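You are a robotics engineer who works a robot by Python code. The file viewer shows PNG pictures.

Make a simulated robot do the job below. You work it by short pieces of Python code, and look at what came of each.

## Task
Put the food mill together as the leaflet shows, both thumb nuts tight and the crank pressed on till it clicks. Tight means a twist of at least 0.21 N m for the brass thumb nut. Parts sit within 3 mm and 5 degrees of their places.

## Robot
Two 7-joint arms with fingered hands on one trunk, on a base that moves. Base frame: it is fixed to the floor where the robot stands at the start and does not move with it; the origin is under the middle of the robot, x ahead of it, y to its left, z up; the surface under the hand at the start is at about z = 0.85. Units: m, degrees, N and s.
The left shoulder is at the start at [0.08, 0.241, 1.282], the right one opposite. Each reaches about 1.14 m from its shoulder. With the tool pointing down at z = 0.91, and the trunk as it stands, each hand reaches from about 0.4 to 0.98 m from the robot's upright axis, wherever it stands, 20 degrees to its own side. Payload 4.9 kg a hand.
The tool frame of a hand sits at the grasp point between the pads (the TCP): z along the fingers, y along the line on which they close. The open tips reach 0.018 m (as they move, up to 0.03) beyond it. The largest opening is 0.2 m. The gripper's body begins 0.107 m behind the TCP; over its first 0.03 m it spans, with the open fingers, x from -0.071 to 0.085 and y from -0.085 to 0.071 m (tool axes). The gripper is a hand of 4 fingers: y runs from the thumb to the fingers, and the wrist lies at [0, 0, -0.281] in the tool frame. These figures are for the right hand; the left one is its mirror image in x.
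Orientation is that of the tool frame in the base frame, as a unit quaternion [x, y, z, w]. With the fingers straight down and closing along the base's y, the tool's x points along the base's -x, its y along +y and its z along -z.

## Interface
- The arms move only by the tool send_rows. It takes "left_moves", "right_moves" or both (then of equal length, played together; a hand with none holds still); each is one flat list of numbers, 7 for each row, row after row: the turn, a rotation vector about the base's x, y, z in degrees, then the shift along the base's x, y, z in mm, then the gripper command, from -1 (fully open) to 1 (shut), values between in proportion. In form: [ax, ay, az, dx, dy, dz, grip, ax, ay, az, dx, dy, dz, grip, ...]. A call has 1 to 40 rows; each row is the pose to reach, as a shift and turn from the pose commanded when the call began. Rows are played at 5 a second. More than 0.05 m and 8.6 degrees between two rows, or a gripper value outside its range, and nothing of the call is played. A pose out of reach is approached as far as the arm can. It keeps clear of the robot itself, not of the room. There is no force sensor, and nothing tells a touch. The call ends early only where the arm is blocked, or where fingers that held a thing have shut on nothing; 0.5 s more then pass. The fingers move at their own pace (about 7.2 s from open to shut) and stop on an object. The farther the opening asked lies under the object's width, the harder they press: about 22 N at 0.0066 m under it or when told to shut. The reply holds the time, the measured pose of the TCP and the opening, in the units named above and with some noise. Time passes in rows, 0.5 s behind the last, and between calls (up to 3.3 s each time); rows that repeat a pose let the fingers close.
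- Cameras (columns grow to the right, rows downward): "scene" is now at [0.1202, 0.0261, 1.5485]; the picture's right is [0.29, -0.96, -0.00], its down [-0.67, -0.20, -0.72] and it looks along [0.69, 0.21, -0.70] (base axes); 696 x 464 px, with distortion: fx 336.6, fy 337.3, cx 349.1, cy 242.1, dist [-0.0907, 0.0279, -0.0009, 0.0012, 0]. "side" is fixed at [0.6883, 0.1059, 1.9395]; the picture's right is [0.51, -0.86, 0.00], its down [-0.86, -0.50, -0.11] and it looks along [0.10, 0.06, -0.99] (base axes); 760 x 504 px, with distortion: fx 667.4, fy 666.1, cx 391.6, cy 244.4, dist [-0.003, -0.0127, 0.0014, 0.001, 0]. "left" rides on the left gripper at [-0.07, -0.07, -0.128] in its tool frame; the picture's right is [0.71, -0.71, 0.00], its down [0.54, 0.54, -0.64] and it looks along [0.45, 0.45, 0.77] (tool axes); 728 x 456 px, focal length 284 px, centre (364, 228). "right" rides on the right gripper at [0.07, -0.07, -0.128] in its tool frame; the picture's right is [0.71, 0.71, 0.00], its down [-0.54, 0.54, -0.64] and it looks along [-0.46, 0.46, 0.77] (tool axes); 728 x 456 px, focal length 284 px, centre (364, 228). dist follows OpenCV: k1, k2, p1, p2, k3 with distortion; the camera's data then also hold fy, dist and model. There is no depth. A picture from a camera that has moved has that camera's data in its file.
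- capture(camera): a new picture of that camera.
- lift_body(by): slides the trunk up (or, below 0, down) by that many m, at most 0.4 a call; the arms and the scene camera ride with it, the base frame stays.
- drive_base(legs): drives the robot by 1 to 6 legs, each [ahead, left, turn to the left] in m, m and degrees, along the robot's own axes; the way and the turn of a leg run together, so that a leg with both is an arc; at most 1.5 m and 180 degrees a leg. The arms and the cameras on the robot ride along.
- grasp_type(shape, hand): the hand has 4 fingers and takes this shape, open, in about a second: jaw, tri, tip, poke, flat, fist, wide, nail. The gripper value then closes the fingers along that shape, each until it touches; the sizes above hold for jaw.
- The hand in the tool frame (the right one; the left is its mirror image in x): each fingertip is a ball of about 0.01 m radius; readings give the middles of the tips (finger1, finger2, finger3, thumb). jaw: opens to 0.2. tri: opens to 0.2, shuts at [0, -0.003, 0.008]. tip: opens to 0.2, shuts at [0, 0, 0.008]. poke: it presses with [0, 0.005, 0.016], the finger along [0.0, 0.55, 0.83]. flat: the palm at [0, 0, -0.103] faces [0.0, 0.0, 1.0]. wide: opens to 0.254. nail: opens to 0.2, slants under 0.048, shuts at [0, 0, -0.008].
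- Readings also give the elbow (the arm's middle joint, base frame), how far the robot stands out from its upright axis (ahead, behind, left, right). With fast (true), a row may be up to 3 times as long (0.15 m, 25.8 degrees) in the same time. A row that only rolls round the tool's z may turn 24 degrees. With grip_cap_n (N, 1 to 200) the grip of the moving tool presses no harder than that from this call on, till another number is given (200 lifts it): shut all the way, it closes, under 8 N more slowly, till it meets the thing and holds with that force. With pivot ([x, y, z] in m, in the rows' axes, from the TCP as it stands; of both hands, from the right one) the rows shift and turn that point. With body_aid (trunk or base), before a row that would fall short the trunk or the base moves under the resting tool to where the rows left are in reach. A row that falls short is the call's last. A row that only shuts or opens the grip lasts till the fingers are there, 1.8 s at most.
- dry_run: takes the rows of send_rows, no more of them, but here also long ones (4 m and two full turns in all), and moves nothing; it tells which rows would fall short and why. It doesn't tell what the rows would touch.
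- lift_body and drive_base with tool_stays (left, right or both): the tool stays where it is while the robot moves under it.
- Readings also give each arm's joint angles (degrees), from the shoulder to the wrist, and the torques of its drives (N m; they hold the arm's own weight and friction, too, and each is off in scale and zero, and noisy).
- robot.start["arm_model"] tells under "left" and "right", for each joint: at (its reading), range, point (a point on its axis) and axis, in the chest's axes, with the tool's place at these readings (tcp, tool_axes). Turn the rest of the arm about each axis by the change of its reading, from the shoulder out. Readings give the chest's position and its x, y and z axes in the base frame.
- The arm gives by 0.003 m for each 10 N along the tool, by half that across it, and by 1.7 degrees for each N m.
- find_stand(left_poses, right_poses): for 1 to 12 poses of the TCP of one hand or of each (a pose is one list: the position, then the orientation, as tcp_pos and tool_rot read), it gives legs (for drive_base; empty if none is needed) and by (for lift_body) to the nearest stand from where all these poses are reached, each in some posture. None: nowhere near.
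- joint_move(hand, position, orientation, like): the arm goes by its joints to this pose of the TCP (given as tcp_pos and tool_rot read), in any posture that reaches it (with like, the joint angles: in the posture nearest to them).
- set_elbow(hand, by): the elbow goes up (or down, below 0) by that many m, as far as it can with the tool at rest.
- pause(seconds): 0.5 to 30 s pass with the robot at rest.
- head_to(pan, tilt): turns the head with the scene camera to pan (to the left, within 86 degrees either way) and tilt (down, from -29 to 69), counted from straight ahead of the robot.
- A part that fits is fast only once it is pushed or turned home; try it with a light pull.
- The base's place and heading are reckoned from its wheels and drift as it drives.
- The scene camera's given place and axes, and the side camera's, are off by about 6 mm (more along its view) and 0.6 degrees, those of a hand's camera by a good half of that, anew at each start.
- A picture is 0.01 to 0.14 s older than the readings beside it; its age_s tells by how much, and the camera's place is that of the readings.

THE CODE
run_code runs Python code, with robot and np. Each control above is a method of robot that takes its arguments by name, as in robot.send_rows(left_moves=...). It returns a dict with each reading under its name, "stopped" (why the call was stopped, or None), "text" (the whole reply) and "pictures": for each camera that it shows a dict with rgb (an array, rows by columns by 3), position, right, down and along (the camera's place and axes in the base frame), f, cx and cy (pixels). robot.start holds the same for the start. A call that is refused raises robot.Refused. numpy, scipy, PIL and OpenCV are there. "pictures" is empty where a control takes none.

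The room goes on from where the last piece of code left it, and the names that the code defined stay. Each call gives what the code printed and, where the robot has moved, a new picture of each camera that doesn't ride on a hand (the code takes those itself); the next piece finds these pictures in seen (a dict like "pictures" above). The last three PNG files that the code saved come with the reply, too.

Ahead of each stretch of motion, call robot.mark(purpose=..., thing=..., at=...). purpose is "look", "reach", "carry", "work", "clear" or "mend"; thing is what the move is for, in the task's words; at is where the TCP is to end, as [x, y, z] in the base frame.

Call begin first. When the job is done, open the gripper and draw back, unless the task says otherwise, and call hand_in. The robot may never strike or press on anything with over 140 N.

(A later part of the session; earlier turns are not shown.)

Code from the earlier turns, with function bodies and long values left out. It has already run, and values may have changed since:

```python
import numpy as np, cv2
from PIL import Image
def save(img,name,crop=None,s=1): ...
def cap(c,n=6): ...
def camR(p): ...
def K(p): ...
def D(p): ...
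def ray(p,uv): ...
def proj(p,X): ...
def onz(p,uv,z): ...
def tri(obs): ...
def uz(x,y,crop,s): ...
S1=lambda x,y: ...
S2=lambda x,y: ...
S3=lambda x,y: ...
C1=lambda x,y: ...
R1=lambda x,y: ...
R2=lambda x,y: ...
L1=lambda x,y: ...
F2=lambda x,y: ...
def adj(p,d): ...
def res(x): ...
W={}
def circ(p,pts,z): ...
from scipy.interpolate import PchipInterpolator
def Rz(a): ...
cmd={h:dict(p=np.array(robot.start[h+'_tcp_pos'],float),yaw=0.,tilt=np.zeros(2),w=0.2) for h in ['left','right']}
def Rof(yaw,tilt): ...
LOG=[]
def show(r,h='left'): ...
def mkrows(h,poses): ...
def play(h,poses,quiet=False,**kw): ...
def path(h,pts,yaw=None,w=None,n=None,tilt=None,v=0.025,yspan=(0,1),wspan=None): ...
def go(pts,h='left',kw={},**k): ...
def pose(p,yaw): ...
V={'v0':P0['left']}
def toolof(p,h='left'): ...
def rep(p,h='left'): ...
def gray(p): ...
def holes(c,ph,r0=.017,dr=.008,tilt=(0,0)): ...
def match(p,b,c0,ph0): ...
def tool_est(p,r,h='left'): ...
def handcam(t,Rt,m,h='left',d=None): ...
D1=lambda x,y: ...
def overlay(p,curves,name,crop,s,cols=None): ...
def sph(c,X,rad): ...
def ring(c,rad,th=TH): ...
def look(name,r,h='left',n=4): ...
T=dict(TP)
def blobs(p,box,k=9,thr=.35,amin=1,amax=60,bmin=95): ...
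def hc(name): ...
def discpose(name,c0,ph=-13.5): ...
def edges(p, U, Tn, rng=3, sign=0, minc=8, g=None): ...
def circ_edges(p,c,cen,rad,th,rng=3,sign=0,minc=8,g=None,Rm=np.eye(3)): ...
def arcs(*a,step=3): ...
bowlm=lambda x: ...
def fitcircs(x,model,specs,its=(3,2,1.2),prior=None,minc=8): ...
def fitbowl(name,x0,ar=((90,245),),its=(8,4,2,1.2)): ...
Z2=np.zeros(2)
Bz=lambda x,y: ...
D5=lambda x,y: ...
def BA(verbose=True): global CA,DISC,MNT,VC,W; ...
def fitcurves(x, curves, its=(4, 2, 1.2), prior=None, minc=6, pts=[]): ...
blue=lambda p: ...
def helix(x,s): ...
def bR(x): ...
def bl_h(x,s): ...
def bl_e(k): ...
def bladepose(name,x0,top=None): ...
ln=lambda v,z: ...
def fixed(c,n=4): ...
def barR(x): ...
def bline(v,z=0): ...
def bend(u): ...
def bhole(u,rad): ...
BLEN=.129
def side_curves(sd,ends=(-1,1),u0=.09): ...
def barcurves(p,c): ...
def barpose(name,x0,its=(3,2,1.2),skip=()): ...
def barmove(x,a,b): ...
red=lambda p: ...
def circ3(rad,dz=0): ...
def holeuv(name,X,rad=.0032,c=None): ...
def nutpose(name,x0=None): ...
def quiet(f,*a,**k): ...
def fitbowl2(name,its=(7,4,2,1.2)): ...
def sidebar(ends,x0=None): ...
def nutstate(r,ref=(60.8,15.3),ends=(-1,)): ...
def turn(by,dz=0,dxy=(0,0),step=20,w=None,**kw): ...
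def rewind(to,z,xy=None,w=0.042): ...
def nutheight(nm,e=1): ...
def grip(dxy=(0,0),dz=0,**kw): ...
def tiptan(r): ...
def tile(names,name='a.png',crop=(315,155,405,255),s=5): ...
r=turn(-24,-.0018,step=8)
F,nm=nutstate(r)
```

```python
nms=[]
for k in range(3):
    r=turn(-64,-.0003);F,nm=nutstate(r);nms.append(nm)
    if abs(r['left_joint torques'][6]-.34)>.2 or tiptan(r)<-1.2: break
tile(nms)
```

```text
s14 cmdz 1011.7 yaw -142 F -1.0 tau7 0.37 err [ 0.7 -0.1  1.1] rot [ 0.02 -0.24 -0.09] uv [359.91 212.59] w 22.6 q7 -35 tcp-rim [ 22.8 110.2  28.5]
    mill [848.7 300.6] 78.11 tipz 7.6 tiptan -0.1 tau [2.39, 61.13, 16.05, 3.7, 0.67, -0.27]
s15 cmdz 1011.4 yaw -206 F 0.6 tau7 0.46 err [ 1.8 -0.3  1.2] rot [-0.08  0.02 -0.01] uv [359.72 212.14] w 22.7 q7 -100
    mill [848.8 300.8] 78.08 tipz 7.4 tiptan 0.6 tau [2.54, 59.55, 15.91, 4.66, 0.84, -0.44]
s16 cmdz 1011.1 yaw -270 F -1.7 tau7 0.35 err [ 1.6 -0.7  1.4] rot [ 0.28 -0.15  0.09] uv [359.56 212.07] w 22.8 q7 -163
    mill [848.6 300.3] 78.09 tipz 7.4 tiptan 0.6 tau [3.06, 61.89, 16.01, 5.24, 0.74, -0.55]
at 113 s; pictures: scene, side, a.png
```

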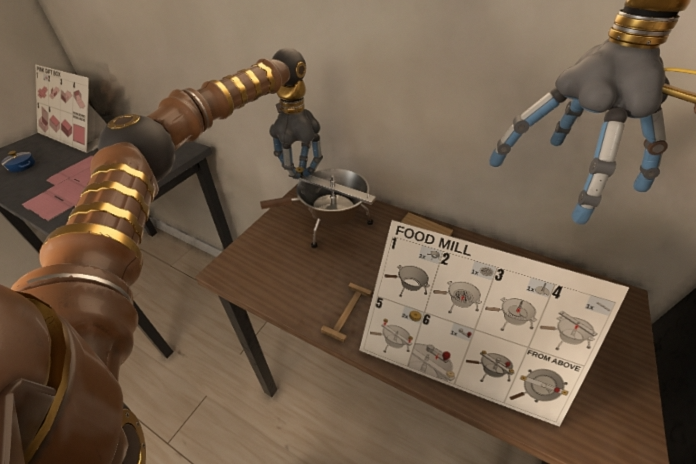

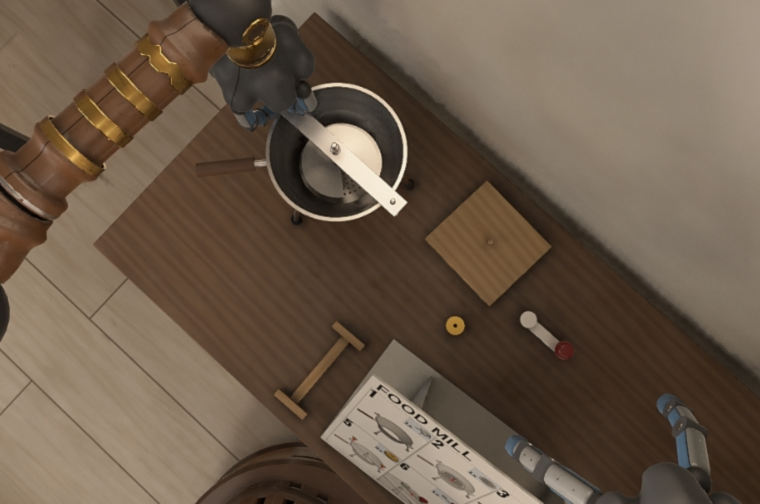

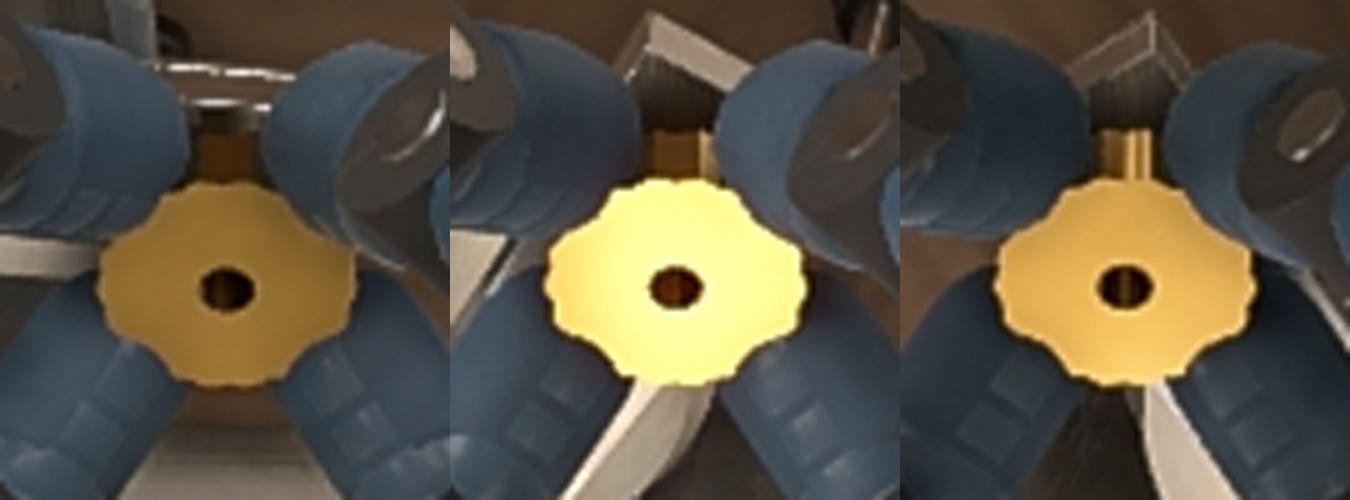

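```python
r=rewind(55,1.0132);F,nm=nutstate(r);X,b=nutheight(nm);show(r)
tile(['s6','s10',nm],crop=(320,145,400,240),s=6)
sc=cap('scene',6);save(sc['rgb'],'b.png',(270,140,340,200),12)
```

```text
s17 cmdz 1013.2 yaw 55 F 0.4 tau7 0.30 err [0.9 0.7 0.6] rot [-0.12  0.33  0.17] uv [360.98 209.2 ] w 43.0 q7 161 tcp-rim [ 22.6 110.1  28.1]
    mill [849.  300.7] 78.04 tipz 8.0 tiptan -0.1 tau [4.65, 60.5, 15.15, 3.08, 0.16, -0.18]
nut top over rim 24.66 (size fit 25.65), below tcp 3.43, tcp-stud [-0.4  0.3]
t 118.0 stop None cmd [0.8714 0.409  1.0132] 55.0 err mm [0.8 0.1 0.9] deg [-0.06  0.36  0.18] w 0.043
  tips [[-31.2, -0.1, 8.4], [-0.2, 31.2, 7.9], [30.4, -0.5, 7.7], [-0.1, -31.3, 8.1]] 
  q [38.0, 90.8, -88.6, 53.9, 90.0, -91.5, 161.1] tau [4.65, 60.5, 15.15, 3.08, 0.16, -0.18, 0.3] elbow [0.4604, 0.4828, 1.2884] chest [0.0071, 0.001, 1.2807]
at 118 s; pictures: scene, side, a.png, b.png
```

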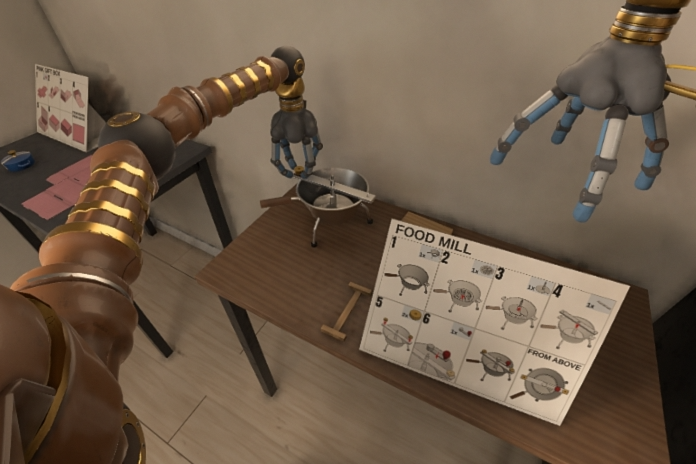

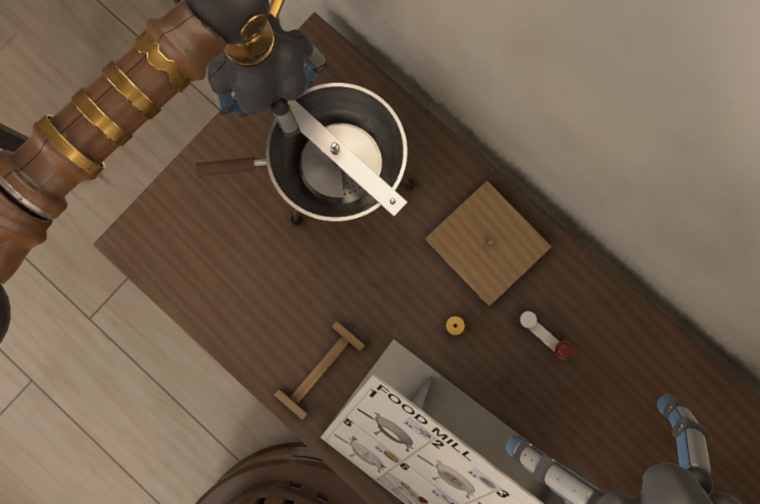

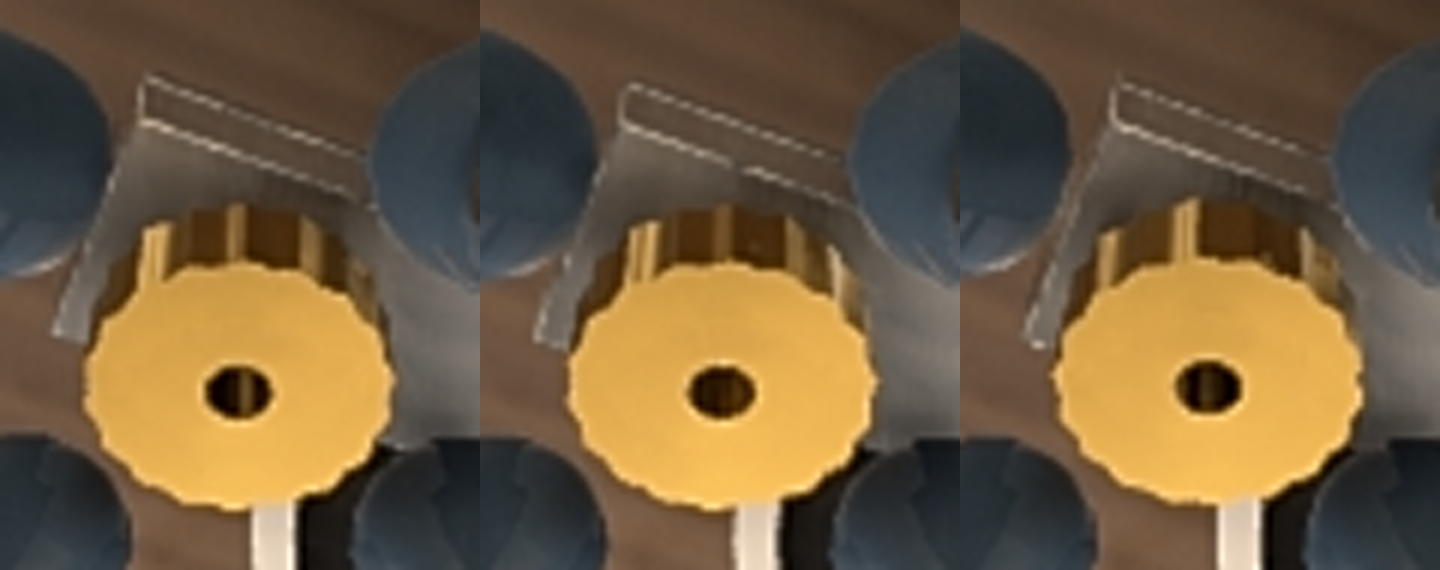

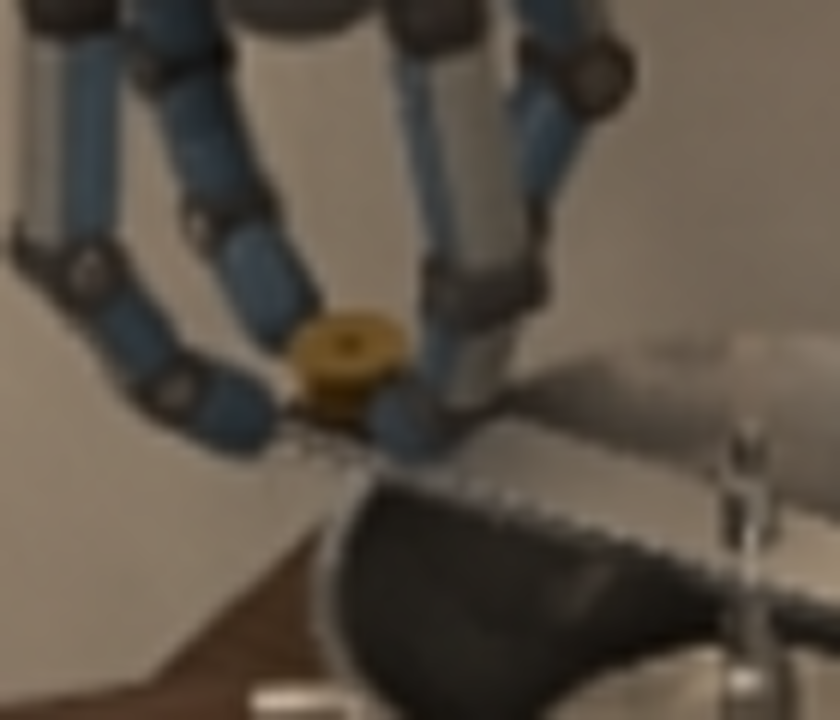

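```python
r=grip((0,0),-.0004);F,nm=nutstate(r);nms=[nm]
for k in range(6):
    r=turn(-54,-.00015+np.clip((F-1)*.0002,-.0015,.0005));F,nm=nutstate(r);nms.append(nm)
    if abs(r['left_joint torques'][6]-.34)>.2 or tiptan(r)<-1.2: break
tile(nms[-3:])
```

```text
s18 cmdz 1012.8 yaw 55 F 2.4 tau7 0.30 err [ 1.   1.2 -0.2] rot [-0.11  0.28  0.01] uv [359.85 210.7 ] w 22.3 q7 161 tcp-rim [ 23.1 109.4  26.9]
    mill [848.6 300. ] 78.14 tipz 8.2 tiptan -0.3 tau [4.0, 59.13, 14.48, 4.06, 0.31, -0.41]
s19 cmdz 1012.9 yaw 1 F 2.7 tau7 0.19 err [-0.4  1.3 -0.2] rot [-0.03 -0.18 -0.19] uv [359.47 209.45] w 22.2 q7 107 tcp-rim [ 22.1 110.6  26.8]
    mill [848.7 299.5] 78.02 tipz 7.7 tiptan -0.9 tau [2.05, 58.2, 15.05, 3.83, 0.37, 0.02]
s20 cmdz 1013.1 yaw -53 F 4.7 tau7 0.38 err [0.8 1.8 0.6] rot [-0.1   0.07 -0.21] uv [359.77 208.98] w 22.3 q7 53 tcp-rim [ 23.3 111.3  27.4]
    mill [847.9 299.4] 78.20 tipz 7.6 tiptan 0.1 tau [1.82, 56.57, 14.57, 5.39, 0.98, -0.83]
s21 cmdz 1013.5 yaw -107 F 0.8 tau7 0.33 err [ 1.   1.  -1.3] rot [ 0.01  0.18 -0.21] uv [361.63 206.76] w 22.4 q7 -1 tcp-rim [ 24.8 110.6  27.6]
    mill [845.6 299.2] 79.10 tipz 7.2 tiptan -1.3 tau [3.36, 60.66, 14.62, 3.93, 0.58, -0.85]
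at 123 s; pictures: scene, side, a.png
```

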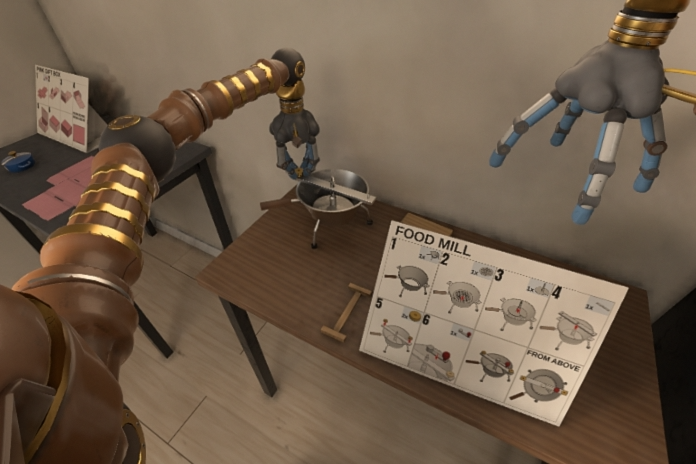

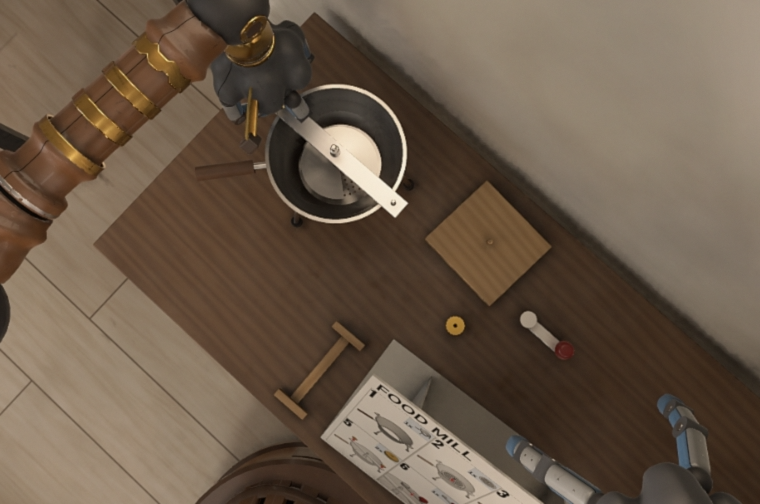

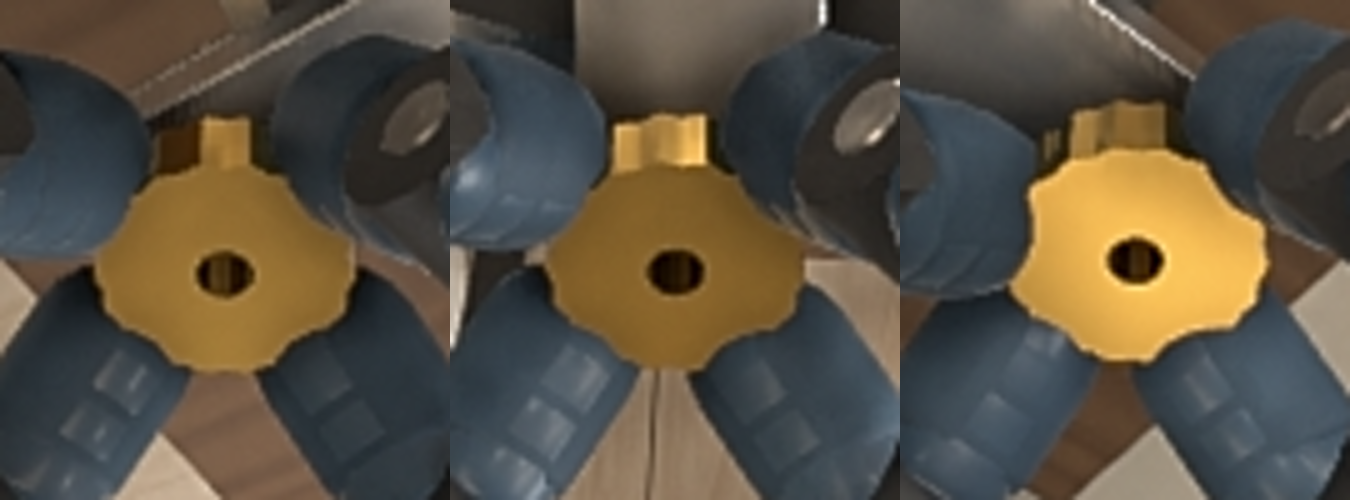

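```python
show(r)
c=cmd['left'];r=play('left',[(c['p']+[0,0,.0006],c['yaw'],Z2,0.042)]*2,quiet=True)
BOWL=np.array([.847,.298,.9855])
F,nm=nutstate(r);X,b=nutheight(nm);print(X,b,T[nm][0])
save(V[nm]['rgb'],'a.png',None,1.5)
```

```text
t 123.0 stop None cmd [0.8714 0.409  1.0135] -107.0 err mm [ 1.1  1.1 -0.4] deg [ 0.02  0.16 -0.25] w 0.0224
  tips [[-18.6, 7.9, 6.8], [-1.3, 17.6, 6.6], [16.7, 1.4, 6.9], [0.1, -23.1, 8.7]] 
  q [38.1, 90.1, -87.9, 54.3, 88.8, -91.7, -0.9] tau [3.36, 60.66, 14.62, 3.93, 0.58, -0.85, 0.33] elbow [0.4582, 0.4811, 1.2894] chest [0.0083, 0.0011, 1.2846]
s22 cmdz 1014.1 yaw -107 F 0.9 tau7 0.41 err [ 1.1 -0.3 -1.2] rot [-0.07  0.    0.06] uv [363.16 208.02] w 42.7 q7 -0 tcp-rim [ 23.8 109.3  28.4]
    mill [846.4 300.2] 79.16 tipz 8.1 tiptan -0.3 tau [4.76, 60.6, 14.52, 2.42, 0.01, -0.33]
nut top over rim 24.14 (size fit 25.67), below tcp 4.30, tcp-stud [ 1.2 -1.2]
[0.8712 0.4099 1.0086] [0.8487 0.2995 0.9844] [0.8725 0.4088 1.0129]
at 124 s; pictures: scene, side, a.png
```

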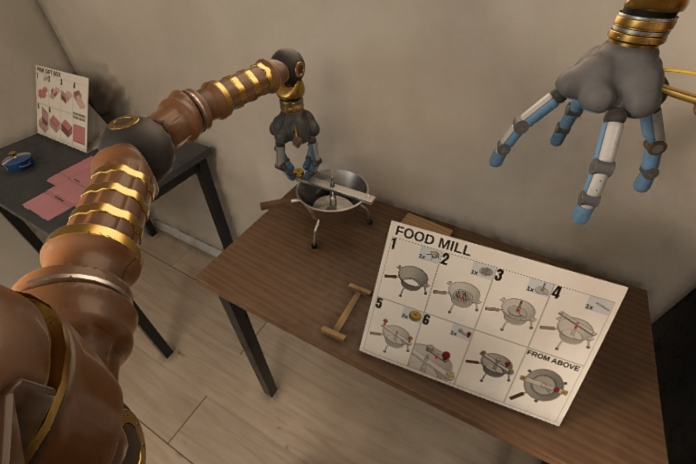

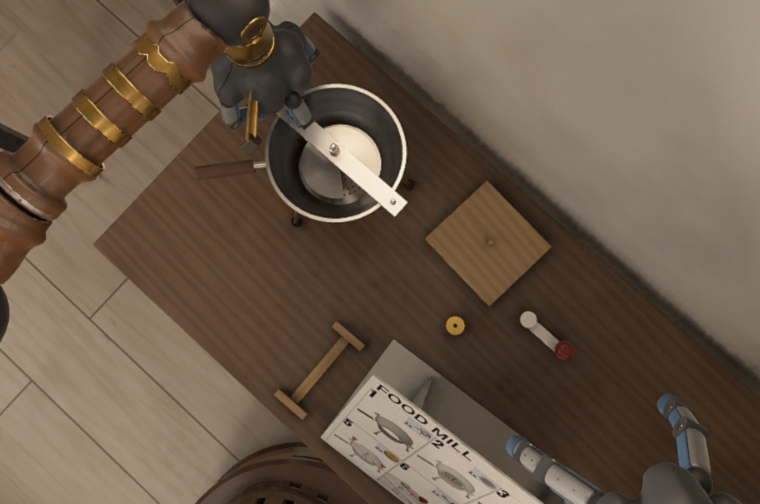

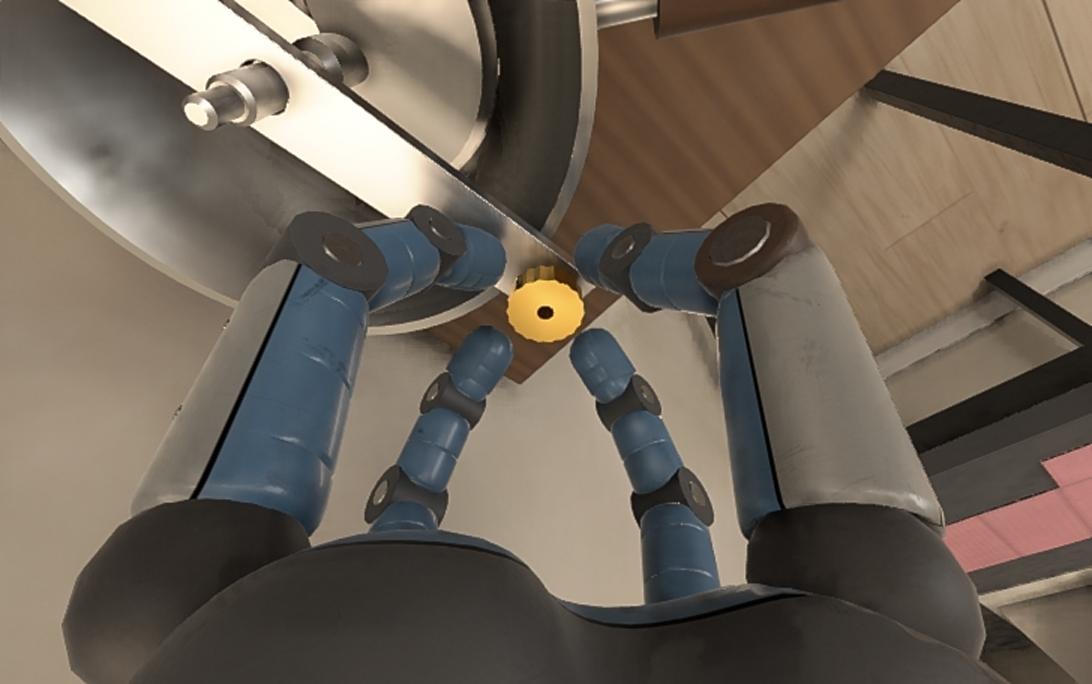

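```python
def nutheight(nm,e=1,yaw=None):
    yaw=np.degrees(sidebar((-e,))[5])-.1 if yaw is None else yaw
    b=fitbowl2(nm);c=hc(nm);x=quiet(nutpose,nm);uv=quiet(holeuv,nm,x,.0031);d=ray(c,uv)
    s=b[:2]+e*.112*np.array([np.cos(np.radians(yaw)),np.sin(np.radians(yaw))]);t=(s-c['position'][:2])@d[:2]/(d[:2]@d[:2]);X=c['position']+t*d
    print('nut top over rim %.2f (size fit %.2f), below tcp %.2f, tcp-stud'%((X[2]-b[2])*1e3,(x[2]-b[2])*1e3,(T[nm][0][2]-X[2])*1e3),np.round((T[nm][0]-X)[:2]*1e3,1),'miss',np.round((X[:2]-s)*1e3,1));return X,b
X,b=nutheight(nm)
X=onz(hc(nm),(363.16,208.02),b[2]+.0245);d=(X-T[nm][0])[:2];print(d)
c=cmd['left'];p1=c['p']+np.r_[d,.0006]
r=play('left',[(p1,c['yaw'],Z2,.042)]+[(p1,c['yaw'],Z2,0.)]*2,quiet=True);F,nm=nutstate(r);nms=[nm]
def tips(r): print('    tips',np.round(np.array(r['left_fingertips'])*1e3,1).tolist())
for k in range(4):
    r=turn(-41,-.0001+np.clip((F+1)*.0002,-.001,.0005));F,nm=nutstate(r);nms.append(nm);tips(r)
    if abs(r['left_joint torques'][6]-.34)>.2 or tiptan(r)<-1.2: break
tile(nms[-3:])
```

```text
nut top over rim 26.02 (size fit 25.67), below tcp 2.43, tcp-stud [ 2.4 -0.6] miss [ 0.1 -0.2]
[-0.0015  0.0011]
s23 cmdz 1014.7 yaw -107 F -4.1 tau7 0.44 err [ 0.4  0.4 -0.5] rot [-0.07  0.15  0.17] uv [360.24 209.04] w 22.6 q7 -0 tcp-rim [ 22.  110.3  28.8]
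    mill [846.5 300.2] 79.15 tipz 7.6 tiptan -0.2 tau [5.28, 64.04, 16.39, 2.39, -0.15, 0.14]
s24 cmdz 1013.9 yaw -148 F -4.9 tau7 0.20 err [ 0.4 -0.6 -0.9] rot [ 0.06 -0.06 -0.21] uv [360.17 209.36] w 22.6 q7 -42 tcp-rim [ 22.5 110.3  28.7]
    mill [846.7 300.4] 79.00 tipz 7.6 tiptan -0.5 tau [6.32, 64.83, 16.39, 3.08, -0.34, 0.34]
    tips [[-20.9, 1.0, 7.2], [0.8, 19.4, 7.7], [20.2, -0.8, 7.2], [0.6, -19.5, 8.1]]
s25 cmdz 1013.1 yaw -189 F 2.0 tau7 0.34 err [ 0.8 -0.6  0.1] rot [-0.01  0.1  -0.36] uv [359.97 209.55] w 22.6 q7 -83 tcp-rim [ 22.6 110.2  28.4]
    mill [846.7 300.4] 78.97 tipz 7.6 tiptan -0.5 tau [5.88, 60.82, 13.19, 3.62, -0.49, 0.18]
    tips [[-20.9, 1.0, 7.2], [0.8, 19.4, 7.7], [20.2, -0.8, 7.2], [0.6, -19.5, 8.1]]
s26 cmdz 1013.5 yaw -230 F -0.2 tau7 0.51 err [ 0.3 -0.1  0.3] rot [-0.14  0.14 -0.13] uv [359.84 209.58] w 22.7 q7 -124
    mill [846.7 300.4] 79.01 tipz 7.7 tiptan -0.3 tau [5.48, 62.27, 14.09, 2.0, -0.37, 0.01]
    tips [[-20.9, 1.0, 7.2], [0.8, 19.4, 7.7], [19.8, -0.1, 7.6], [0.6, -19.5, 8.1]]
s27 cmdz 1013.5 yaw -271 F -1.7 tau7 0.32 err [ 1.  -0.3  0.1] rot [-0.19  0.17 -0.09] uv [359.5  209.29] w 22.7 q7 -165
    mill [847.  300.6] 78.86 tipz 7.7 tiptan 0.3 tau [5.9, 62.72, 15.18, 2.73, -0.38, 0.19]
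    tips [[-21.3, -1.0, 7.4], [0.1, 20.1, 7.7], [19.8, -0.1, 7.6], [0.6, -19.5, 8.1]]
at 130 s; pictures: scene, side, a.png
```

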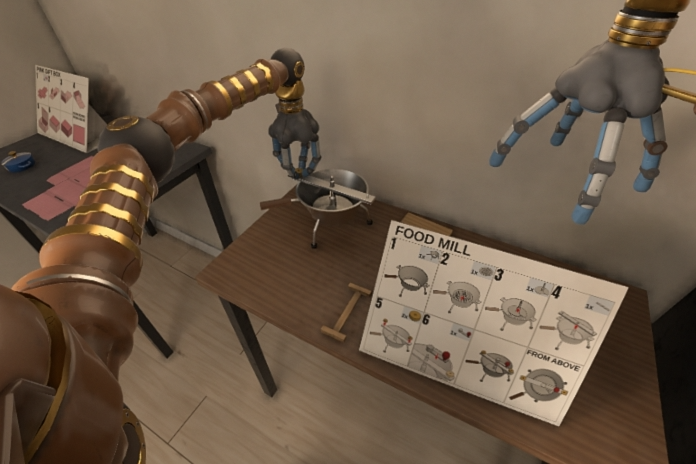

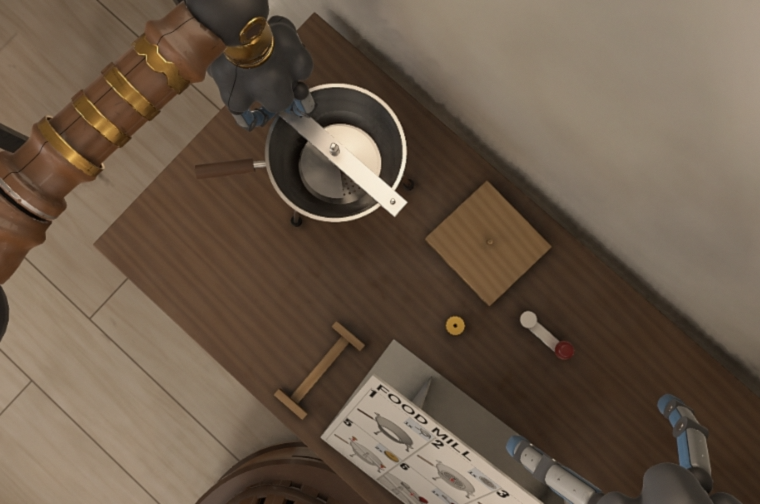

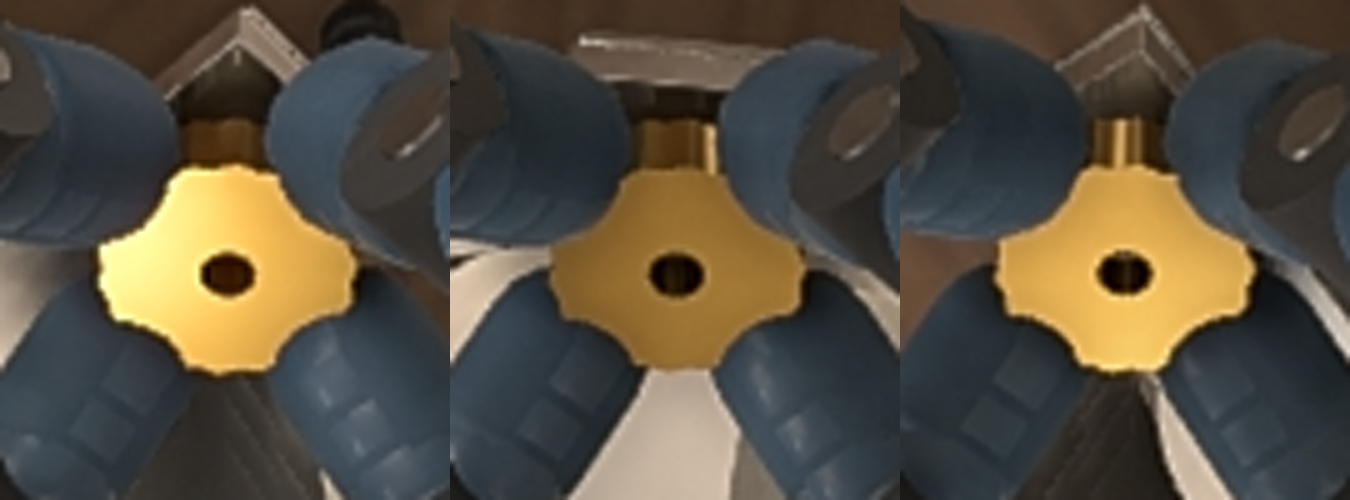

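```python
r=rewind(55,1.0142);F,nm=nutstate(r);X,b=nutheight(nm);n0=nm
x=quiet(nutpose,nm);d=(onz(hc(nm),proj(hc(nm),x),b[2]+.0243)-T[nm][0])[:2];print(d)
r=grip(d*.6,0);F,nm=nutstate(r);nms=[n0,nm]
for k in range(7):
    r=turn(-46,-.0001+np.clip((F+1)*.00015,-.0006,.0004));F,nm=nutstate(r);nms.append(nm);tips(r)
    if abs(r['left_joint torques'][6]-.34)>.22 or tiptan(r)<-1.2: break
tile(nms[-3:])
```

```text
s28 cmdz 1014.2 yaw 55 F 0.5 tau7 0.32 err [-0.2 -0.1 -0. ] rot [-0.04  0.25  0.02] uv [360.62 208.26] w 43.4 q7 161 tcp-rim [ 22.1 110.2  28.8]
    mill [847.  300.6] 78.84 tipz 8.1 tiptan -0.1 tau [4.45, 60.4, 15.2, 3.34, -0.07, 0.01]
nut top over rim 23.52 (size fit 24.72), below tcp 5.31, tcp-stud [0.3 0.2] miss [-0.   0.1]
[ 0.0002 -0.0002]
s29 cmdz 1014.2 yaw 55 F -1.4 tau7 0.32 err [ 1.5 -0.3 -0.9] rot [-0.11  0.17 -0.32] uv [359.25 209.95] w 25.2 q7 161 tcp-rim [ 22.9 109.4  27.7]
    mill [846.9 300.6] 78.84 tipz 7.1 tiptan -0.5 tau [4.88, 62.03, 15.58, 3.26, -0.22, -0.11]
s30 cmdz 1014.0 yaw 9 F -5.3 tau7 0.21 err [ 0.9  0.1 -1.5] rot [-0.07  0.19  0.03] uv [359.47 209.98] w 25.3 q7 116 tcp-rim [ 22.4 109.8  27.3]
    mill [847.1 300.6] 78.79 tipz 6.9 tiptan -0.8 tau [5.24, 64.67, 17.01, 3.52, 0.0, -0.43]
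    tips [[-21.4, 0.7, 7.6], [1.7, 21.5, 6.9], [19.9, -1.3, 6.6], [0.6, -20.1, 6.6]]
s31 cmdz 1013.3 yaw -37 F -1.6 tau7 0.35 err [-0.1  0.  -0.2] rot [-0.01  0.1  -0.19] uv [358.25 209.22] w 25.2 q7 69 tcp-rim [ 21.6 110.2  27.6]
    mill [847.1 300.6] 78.76 tipz 6.7 tiptan 1.1 tau [4.43, 62.14, 15.68, 3.91, 0.07, -0.56]
    tips [[-21.3, -2.2, 6.4], [-1.1, 21.5, 6.9], [18.7, 0.7, 7.0], [0.6, -20.1, 6.6]]
s32 cmdz 1013.1 yaw -83 F -1.3 tau7 0.33 err [-0.2 -0.  -0.8] rot [-0.11  0.14 -0.1 ] uv [358.9  209.87] w 25.1 q7 23 tcp-rim [ 22.1 110.3  27.8]
    mill [847.  300.6] 78.80 tipz 6.8 tiptan 0.7 tau [2.82, 61.27, 16.15, 4.02, 0.33, -0.27]
    tips [[-21.0, -1.0, 6.3], [0.2, 21.1, 7.2], [20.3, 1.4, 6.9], [0.6, -20.1, 6.6]]
s33 cmdz 1013.0 yaw -129 F -1.4 tau7 0.47 err [ 0.9  0.1 -0.4] rot [-0.    0.08 -0.16] uv [359.36 210.22] w 25.2 q7 -23 tcp-rim [ 22.1 110.6  27.7]
    mill [847.  300.7] 78.82 tipz 7.2 tiptan -0.1 tau [4.0, 61.67, 15.88, 3.44, 0.37, -0.72]
    tips [[-20.2, 0.3, 7.3], [1.6, 20.0, 7.6], [20.8, 0.8, 7.2], [0.6, -20.1, 6.6]]
s34 cmdz 1012.8 yaw -175 F -1.6 tau7 0.36 err [ 0.5 -0.1 -0.4] rot [-0.06  0.08 -0.29] uv [359.68 210.33] w 25.2 q7 -69 tcp-rim [ 22.6 111.3  28.4]
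    mill [846.9 300.7] 78.80 tipz 7.1 tiptan -0.7 tau [4.31, 62.19, 15.62, 4.63, 0.25, -0.74]
    tips [[-20.0, 1.1, 7.5], [1.3, 19.9, 7.6], [20.2, -1.0, 6.5], [0.6, -20.1, 6.6]]
s35 cmdz 1012.6 yaw -221 F -1.8 tau7 0.04 err [ 0.5  0.4 -0.9] rot [ 0.03 -0.26  0.3 ] uv [360.22 210.9 ] w 25.2 q7 -114
    mill [845.9 300.6] 78.32 tipz 6.5 tiptan -2.4 tau [4.14, 61.64, 16.32, 3.07, 0.32, -0.68]
    tips [[-19.2, 3.3, 5.6], [2.7, 19.8, 6.3], [19.7, -4.2, 7.6], [0.6, -20.1, 6.6]]
at 144 s; pictures: scene, side, a.png
```

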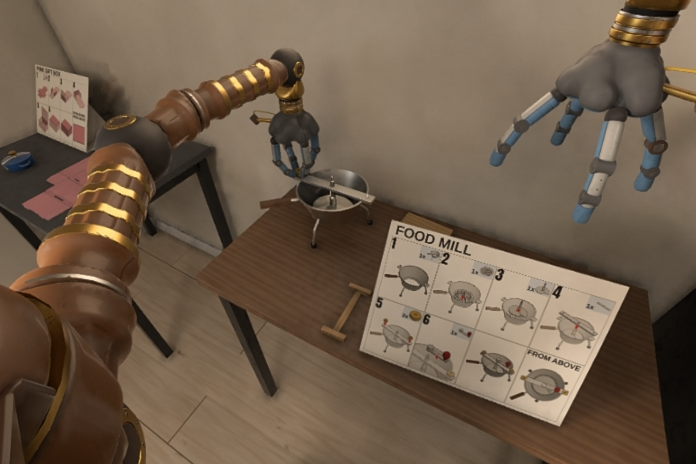

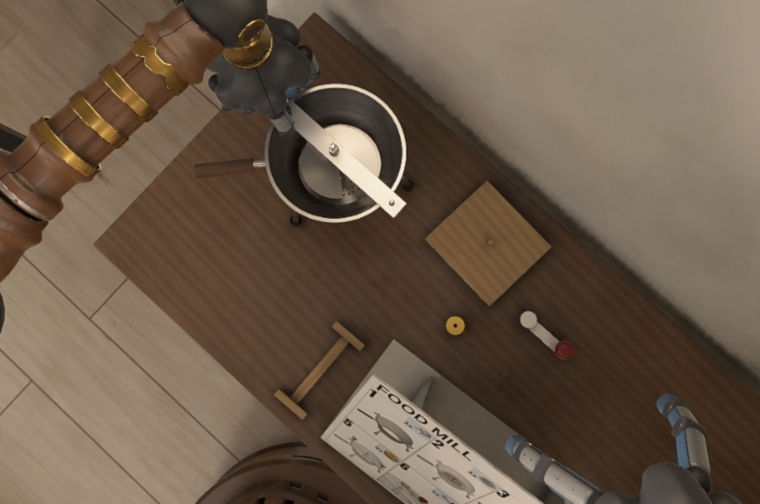

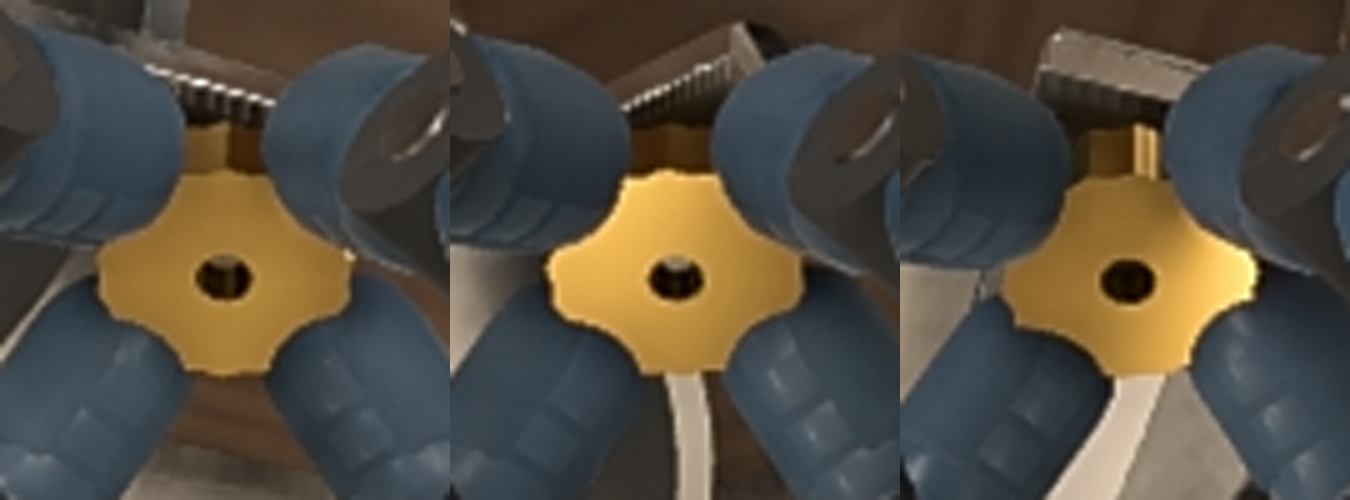

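```python
MILL=sidebar((-1,),np.r_[.846,.3,.9935,0,0,np.radians(78.3)])
def sidebar(ends,x0=None):
    global MILL
    sd=fixed('side',2);x0=MILL if x0 is None else x0
    MILL=quiet(fitcurves,x0,side_curves(sd,ends=ends,u0=.03)[:2]+[(sd,sd,bend(e*BLEN),np.linspace(-.011,.011,10),0) for e in ends],its=(8,5,3,1.5),prior=lambda x:np.r_[(x[2]-.9935)*1e4,x[3:5]*1e3]);return MILL
nms=[nm]
r=turn(-6,-.0014,step=3);F,nm=nutstate(r);nms.append(nm);tips(r)
tile(nms)
```

```text
s36 cmdz 1011.2 yaw -227 F 2.4 tau7 0.05 err [ 0.2 -0.   0.4] rot [-0.17  0.09  0.81] uv [360.04 210.87] w 25.2 q7 -120
    mill [845.  300.7] 77.70 tipz 6.8 tiptan -1.7 tau [5.23, 59.94, 13.64, 4.44, 0.07, -0.88]
    tips [[-19.7, 2.1, 5.5], [2.7, 20.0, 7.7], [20.5, -2.6, 7.3], [0.6, -20.1, 6.6]]
at 144 s; pictures: scene, side, a.png
```

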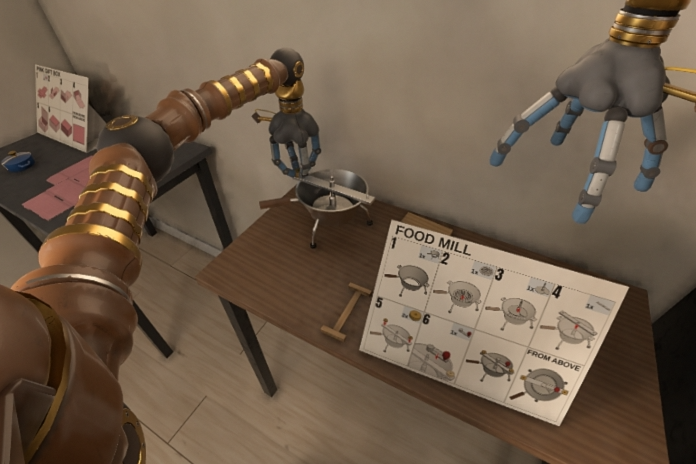

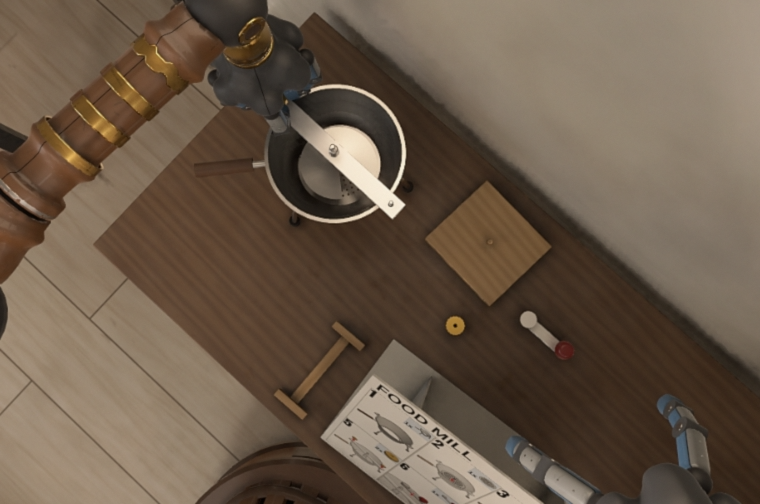

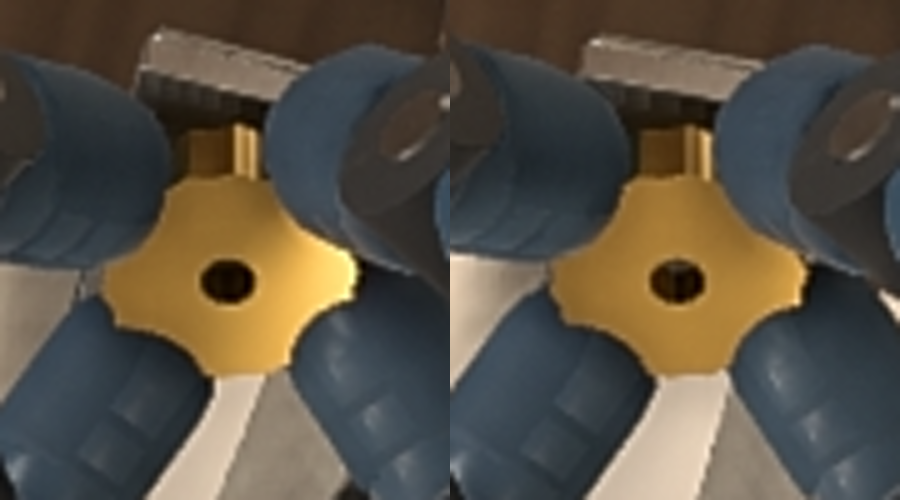

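```python
r=turn(-12,-.0003,step=4);F,nm=nutstate(r);nms.append(nm);tips(r)
tile(nms)
t7=[l[2]['left_joint torques'][6] for l in LOG[:-3]];print(np.mean(t7),np.std(t7))
```

```text
s37 cmdz 1010.9 yaw -239 F 4.3 tau7 -0.03 err [ 0.2 -0.2  1.3] rot [-0.29  0.05  0.92] uv [360.44 210.83] w 25.2 q7 -132
    mill [844.8 300.5] 77.55 tipz 6.7 tiptan -0.3 tau [5.38, 58.34, 13.3, 4.36, 0.03, -1.06]
    tips [[-19.8, 0.1, 7.1], [1.4, 19.3, 6.8], [21.1, -0.3, 6.2], [0.6, -20.1, 6.6]]
0.34378787878787875 0.07838841038941437
at 145 s; pictures: scene, side, a.png
```

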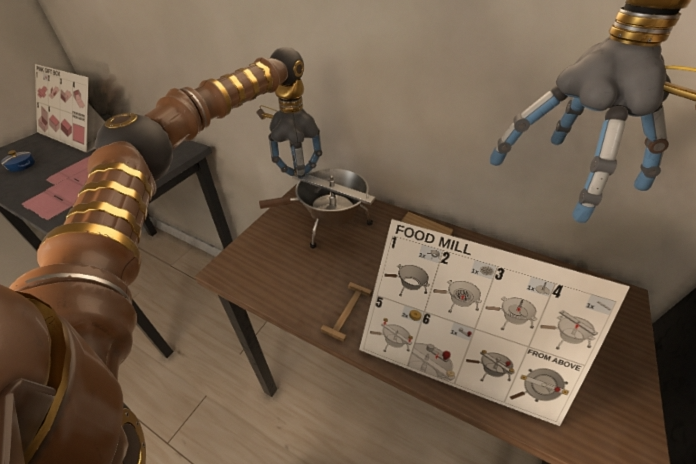

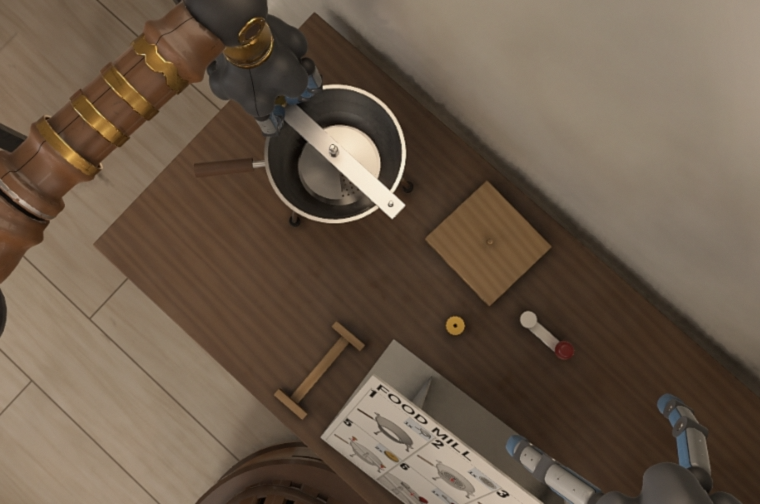

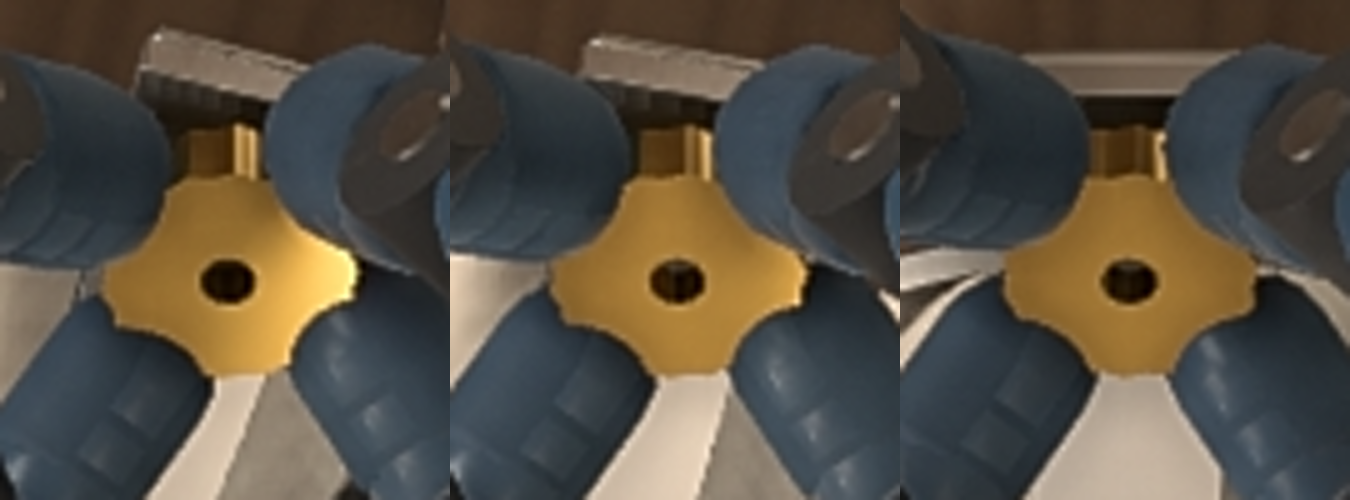

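```python
def trap(t,a=.18):
    t=np.clip(t,0,1);v=1/(1-a)
    return v*t*t/(2*a) if t<a else (1-v*(1-t)**2/(2*a) if t>1-a else v*(t-a/2))
def path(h,pts,yaw=None,w=None,n=None,tilt=None,v=0.025,yspan=(0,1),wspan=None):
    c=cmd[h]; pts=np.vstack([c['p'],np.atleast_2d(np.array(pts,float))])
    yaw=c['yaw'] if yaw is None else yaw; w=c['w'] if w is None else w; tilt=c['tilt'] if tilt is None else np.array(tilt,float)
    d=np.r_[0,np.cumsum(np.linalg.norm(np.diff(pts,axis=0),axis=1)+1e-7)]
    f=PchipInterpolator(d/d[-1],pts);out=[]
    for i in range(1,n+1):
        t=i/n; s=.5-.5*np.cos(np.pi*t); sy=trap((t-yspan[0])/(yspan[1]-yspan[0]))
        out.append((f(s),c['yaw']+(yaw-c['yaw'])*sy,c['tilt']+(tilt-c['tilt'])*sy,w))
    return out
robot.mark(purpose='clear',thing='thumb nut',at=[0.868,0.405,1.05])
c=cmd['left']
pp=[(c['p']+[0,0,.002],c['yaw'],Z2,0.046)]*1
pp=[(c['p'],c['yaw'],Z2,0.046)]+path('left',[c['p']+[0,0,.025],c['p']+[-.002,-.004,.045]],w=0.046,n=4)
r=play('left',pp); look('m0',r); save(V['m0']['rgb'],'b.png',(250,100,480,300),4)
robot.mark(purpose='reach',thing='thumb nut',at=[0.7217,0.0145,0.871])
r=go([[0.845,0.36,1.072],[0.775,0.17,1.065],[0.735,0.05,1.01],[0.7215,0.0152,0.92]],yaw=-45,n=29)
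look('m1',r); save(V['m1']['rgb'],'a.png',None,1.5)
uv=holeuv('m1',W['nut2']);X=onz(hc('m1'),uv,.8662);print(X,(X-T['m1'][0])*1e3)
```

```text
t 148.0 stop None cmd [0.868  0.406  1.0559] -239.0 err mm [0.8 0.1 1. ] deg [-0.1   0.06  0.02] w 0.0462
  tips [[-33.2, -0.3, 8.0], [-0.9, 33.3, 8.2], [33.5, 0.0, 8.6], [-0.5, -33.3, 8.1]] 
  q [38.4, 92.9, -86.2, 55.2, 90.4, -94.6, -132.1] tau [4.16, 60.64, 13.74, 2.57, -0.16, -0.28, 0.42] elbow [0.4533, 0.4858, 1.3054] chest [0.0064, 0.0015, 1.2819]
tool(cam) [0.8685 0.4059 1.0575] err mm [ 0.44 -0.14  1.52] deg [-0.3   0.13 -0.05]
t 154.6 stop None cmd [0.7215 0.0152 0.92  ] -45.0 err mm [0.6 0.8 0.7] deg [ 0.11 -0.04 -0.28] w 0.0462
  tips [[-33.2, -0.3, 8.0], [-0.9, 33.3, 8.2], [33.5, 0.0, 8.6], [-0.5, -33.3, 8.1]] 
  q [22.2, 87.8, -97.2, 87.7, 87.7, -82.7, 110.6] tau [4.58, 49.29, 19.15, 3.42, 0.01, -0.01, 0.32] elbow [0.5079, 0.3722, 1.2605] chest [0.0068, -0.0011, 1.2812]
tool(cam) [0.7213 0.0168 0.9211] err mm [-0.19  1.6   1.11] deg [ 0.18 -0.03 -0.14]
n [36] med 0.007
[0.7219 0.0161 0.8662 0.0031]
[0.7219 0.0161 0.8662] [  0.199   -0.2743 -54.7053]
at 155 s; pictures: scene, side, b.png, a.png
```

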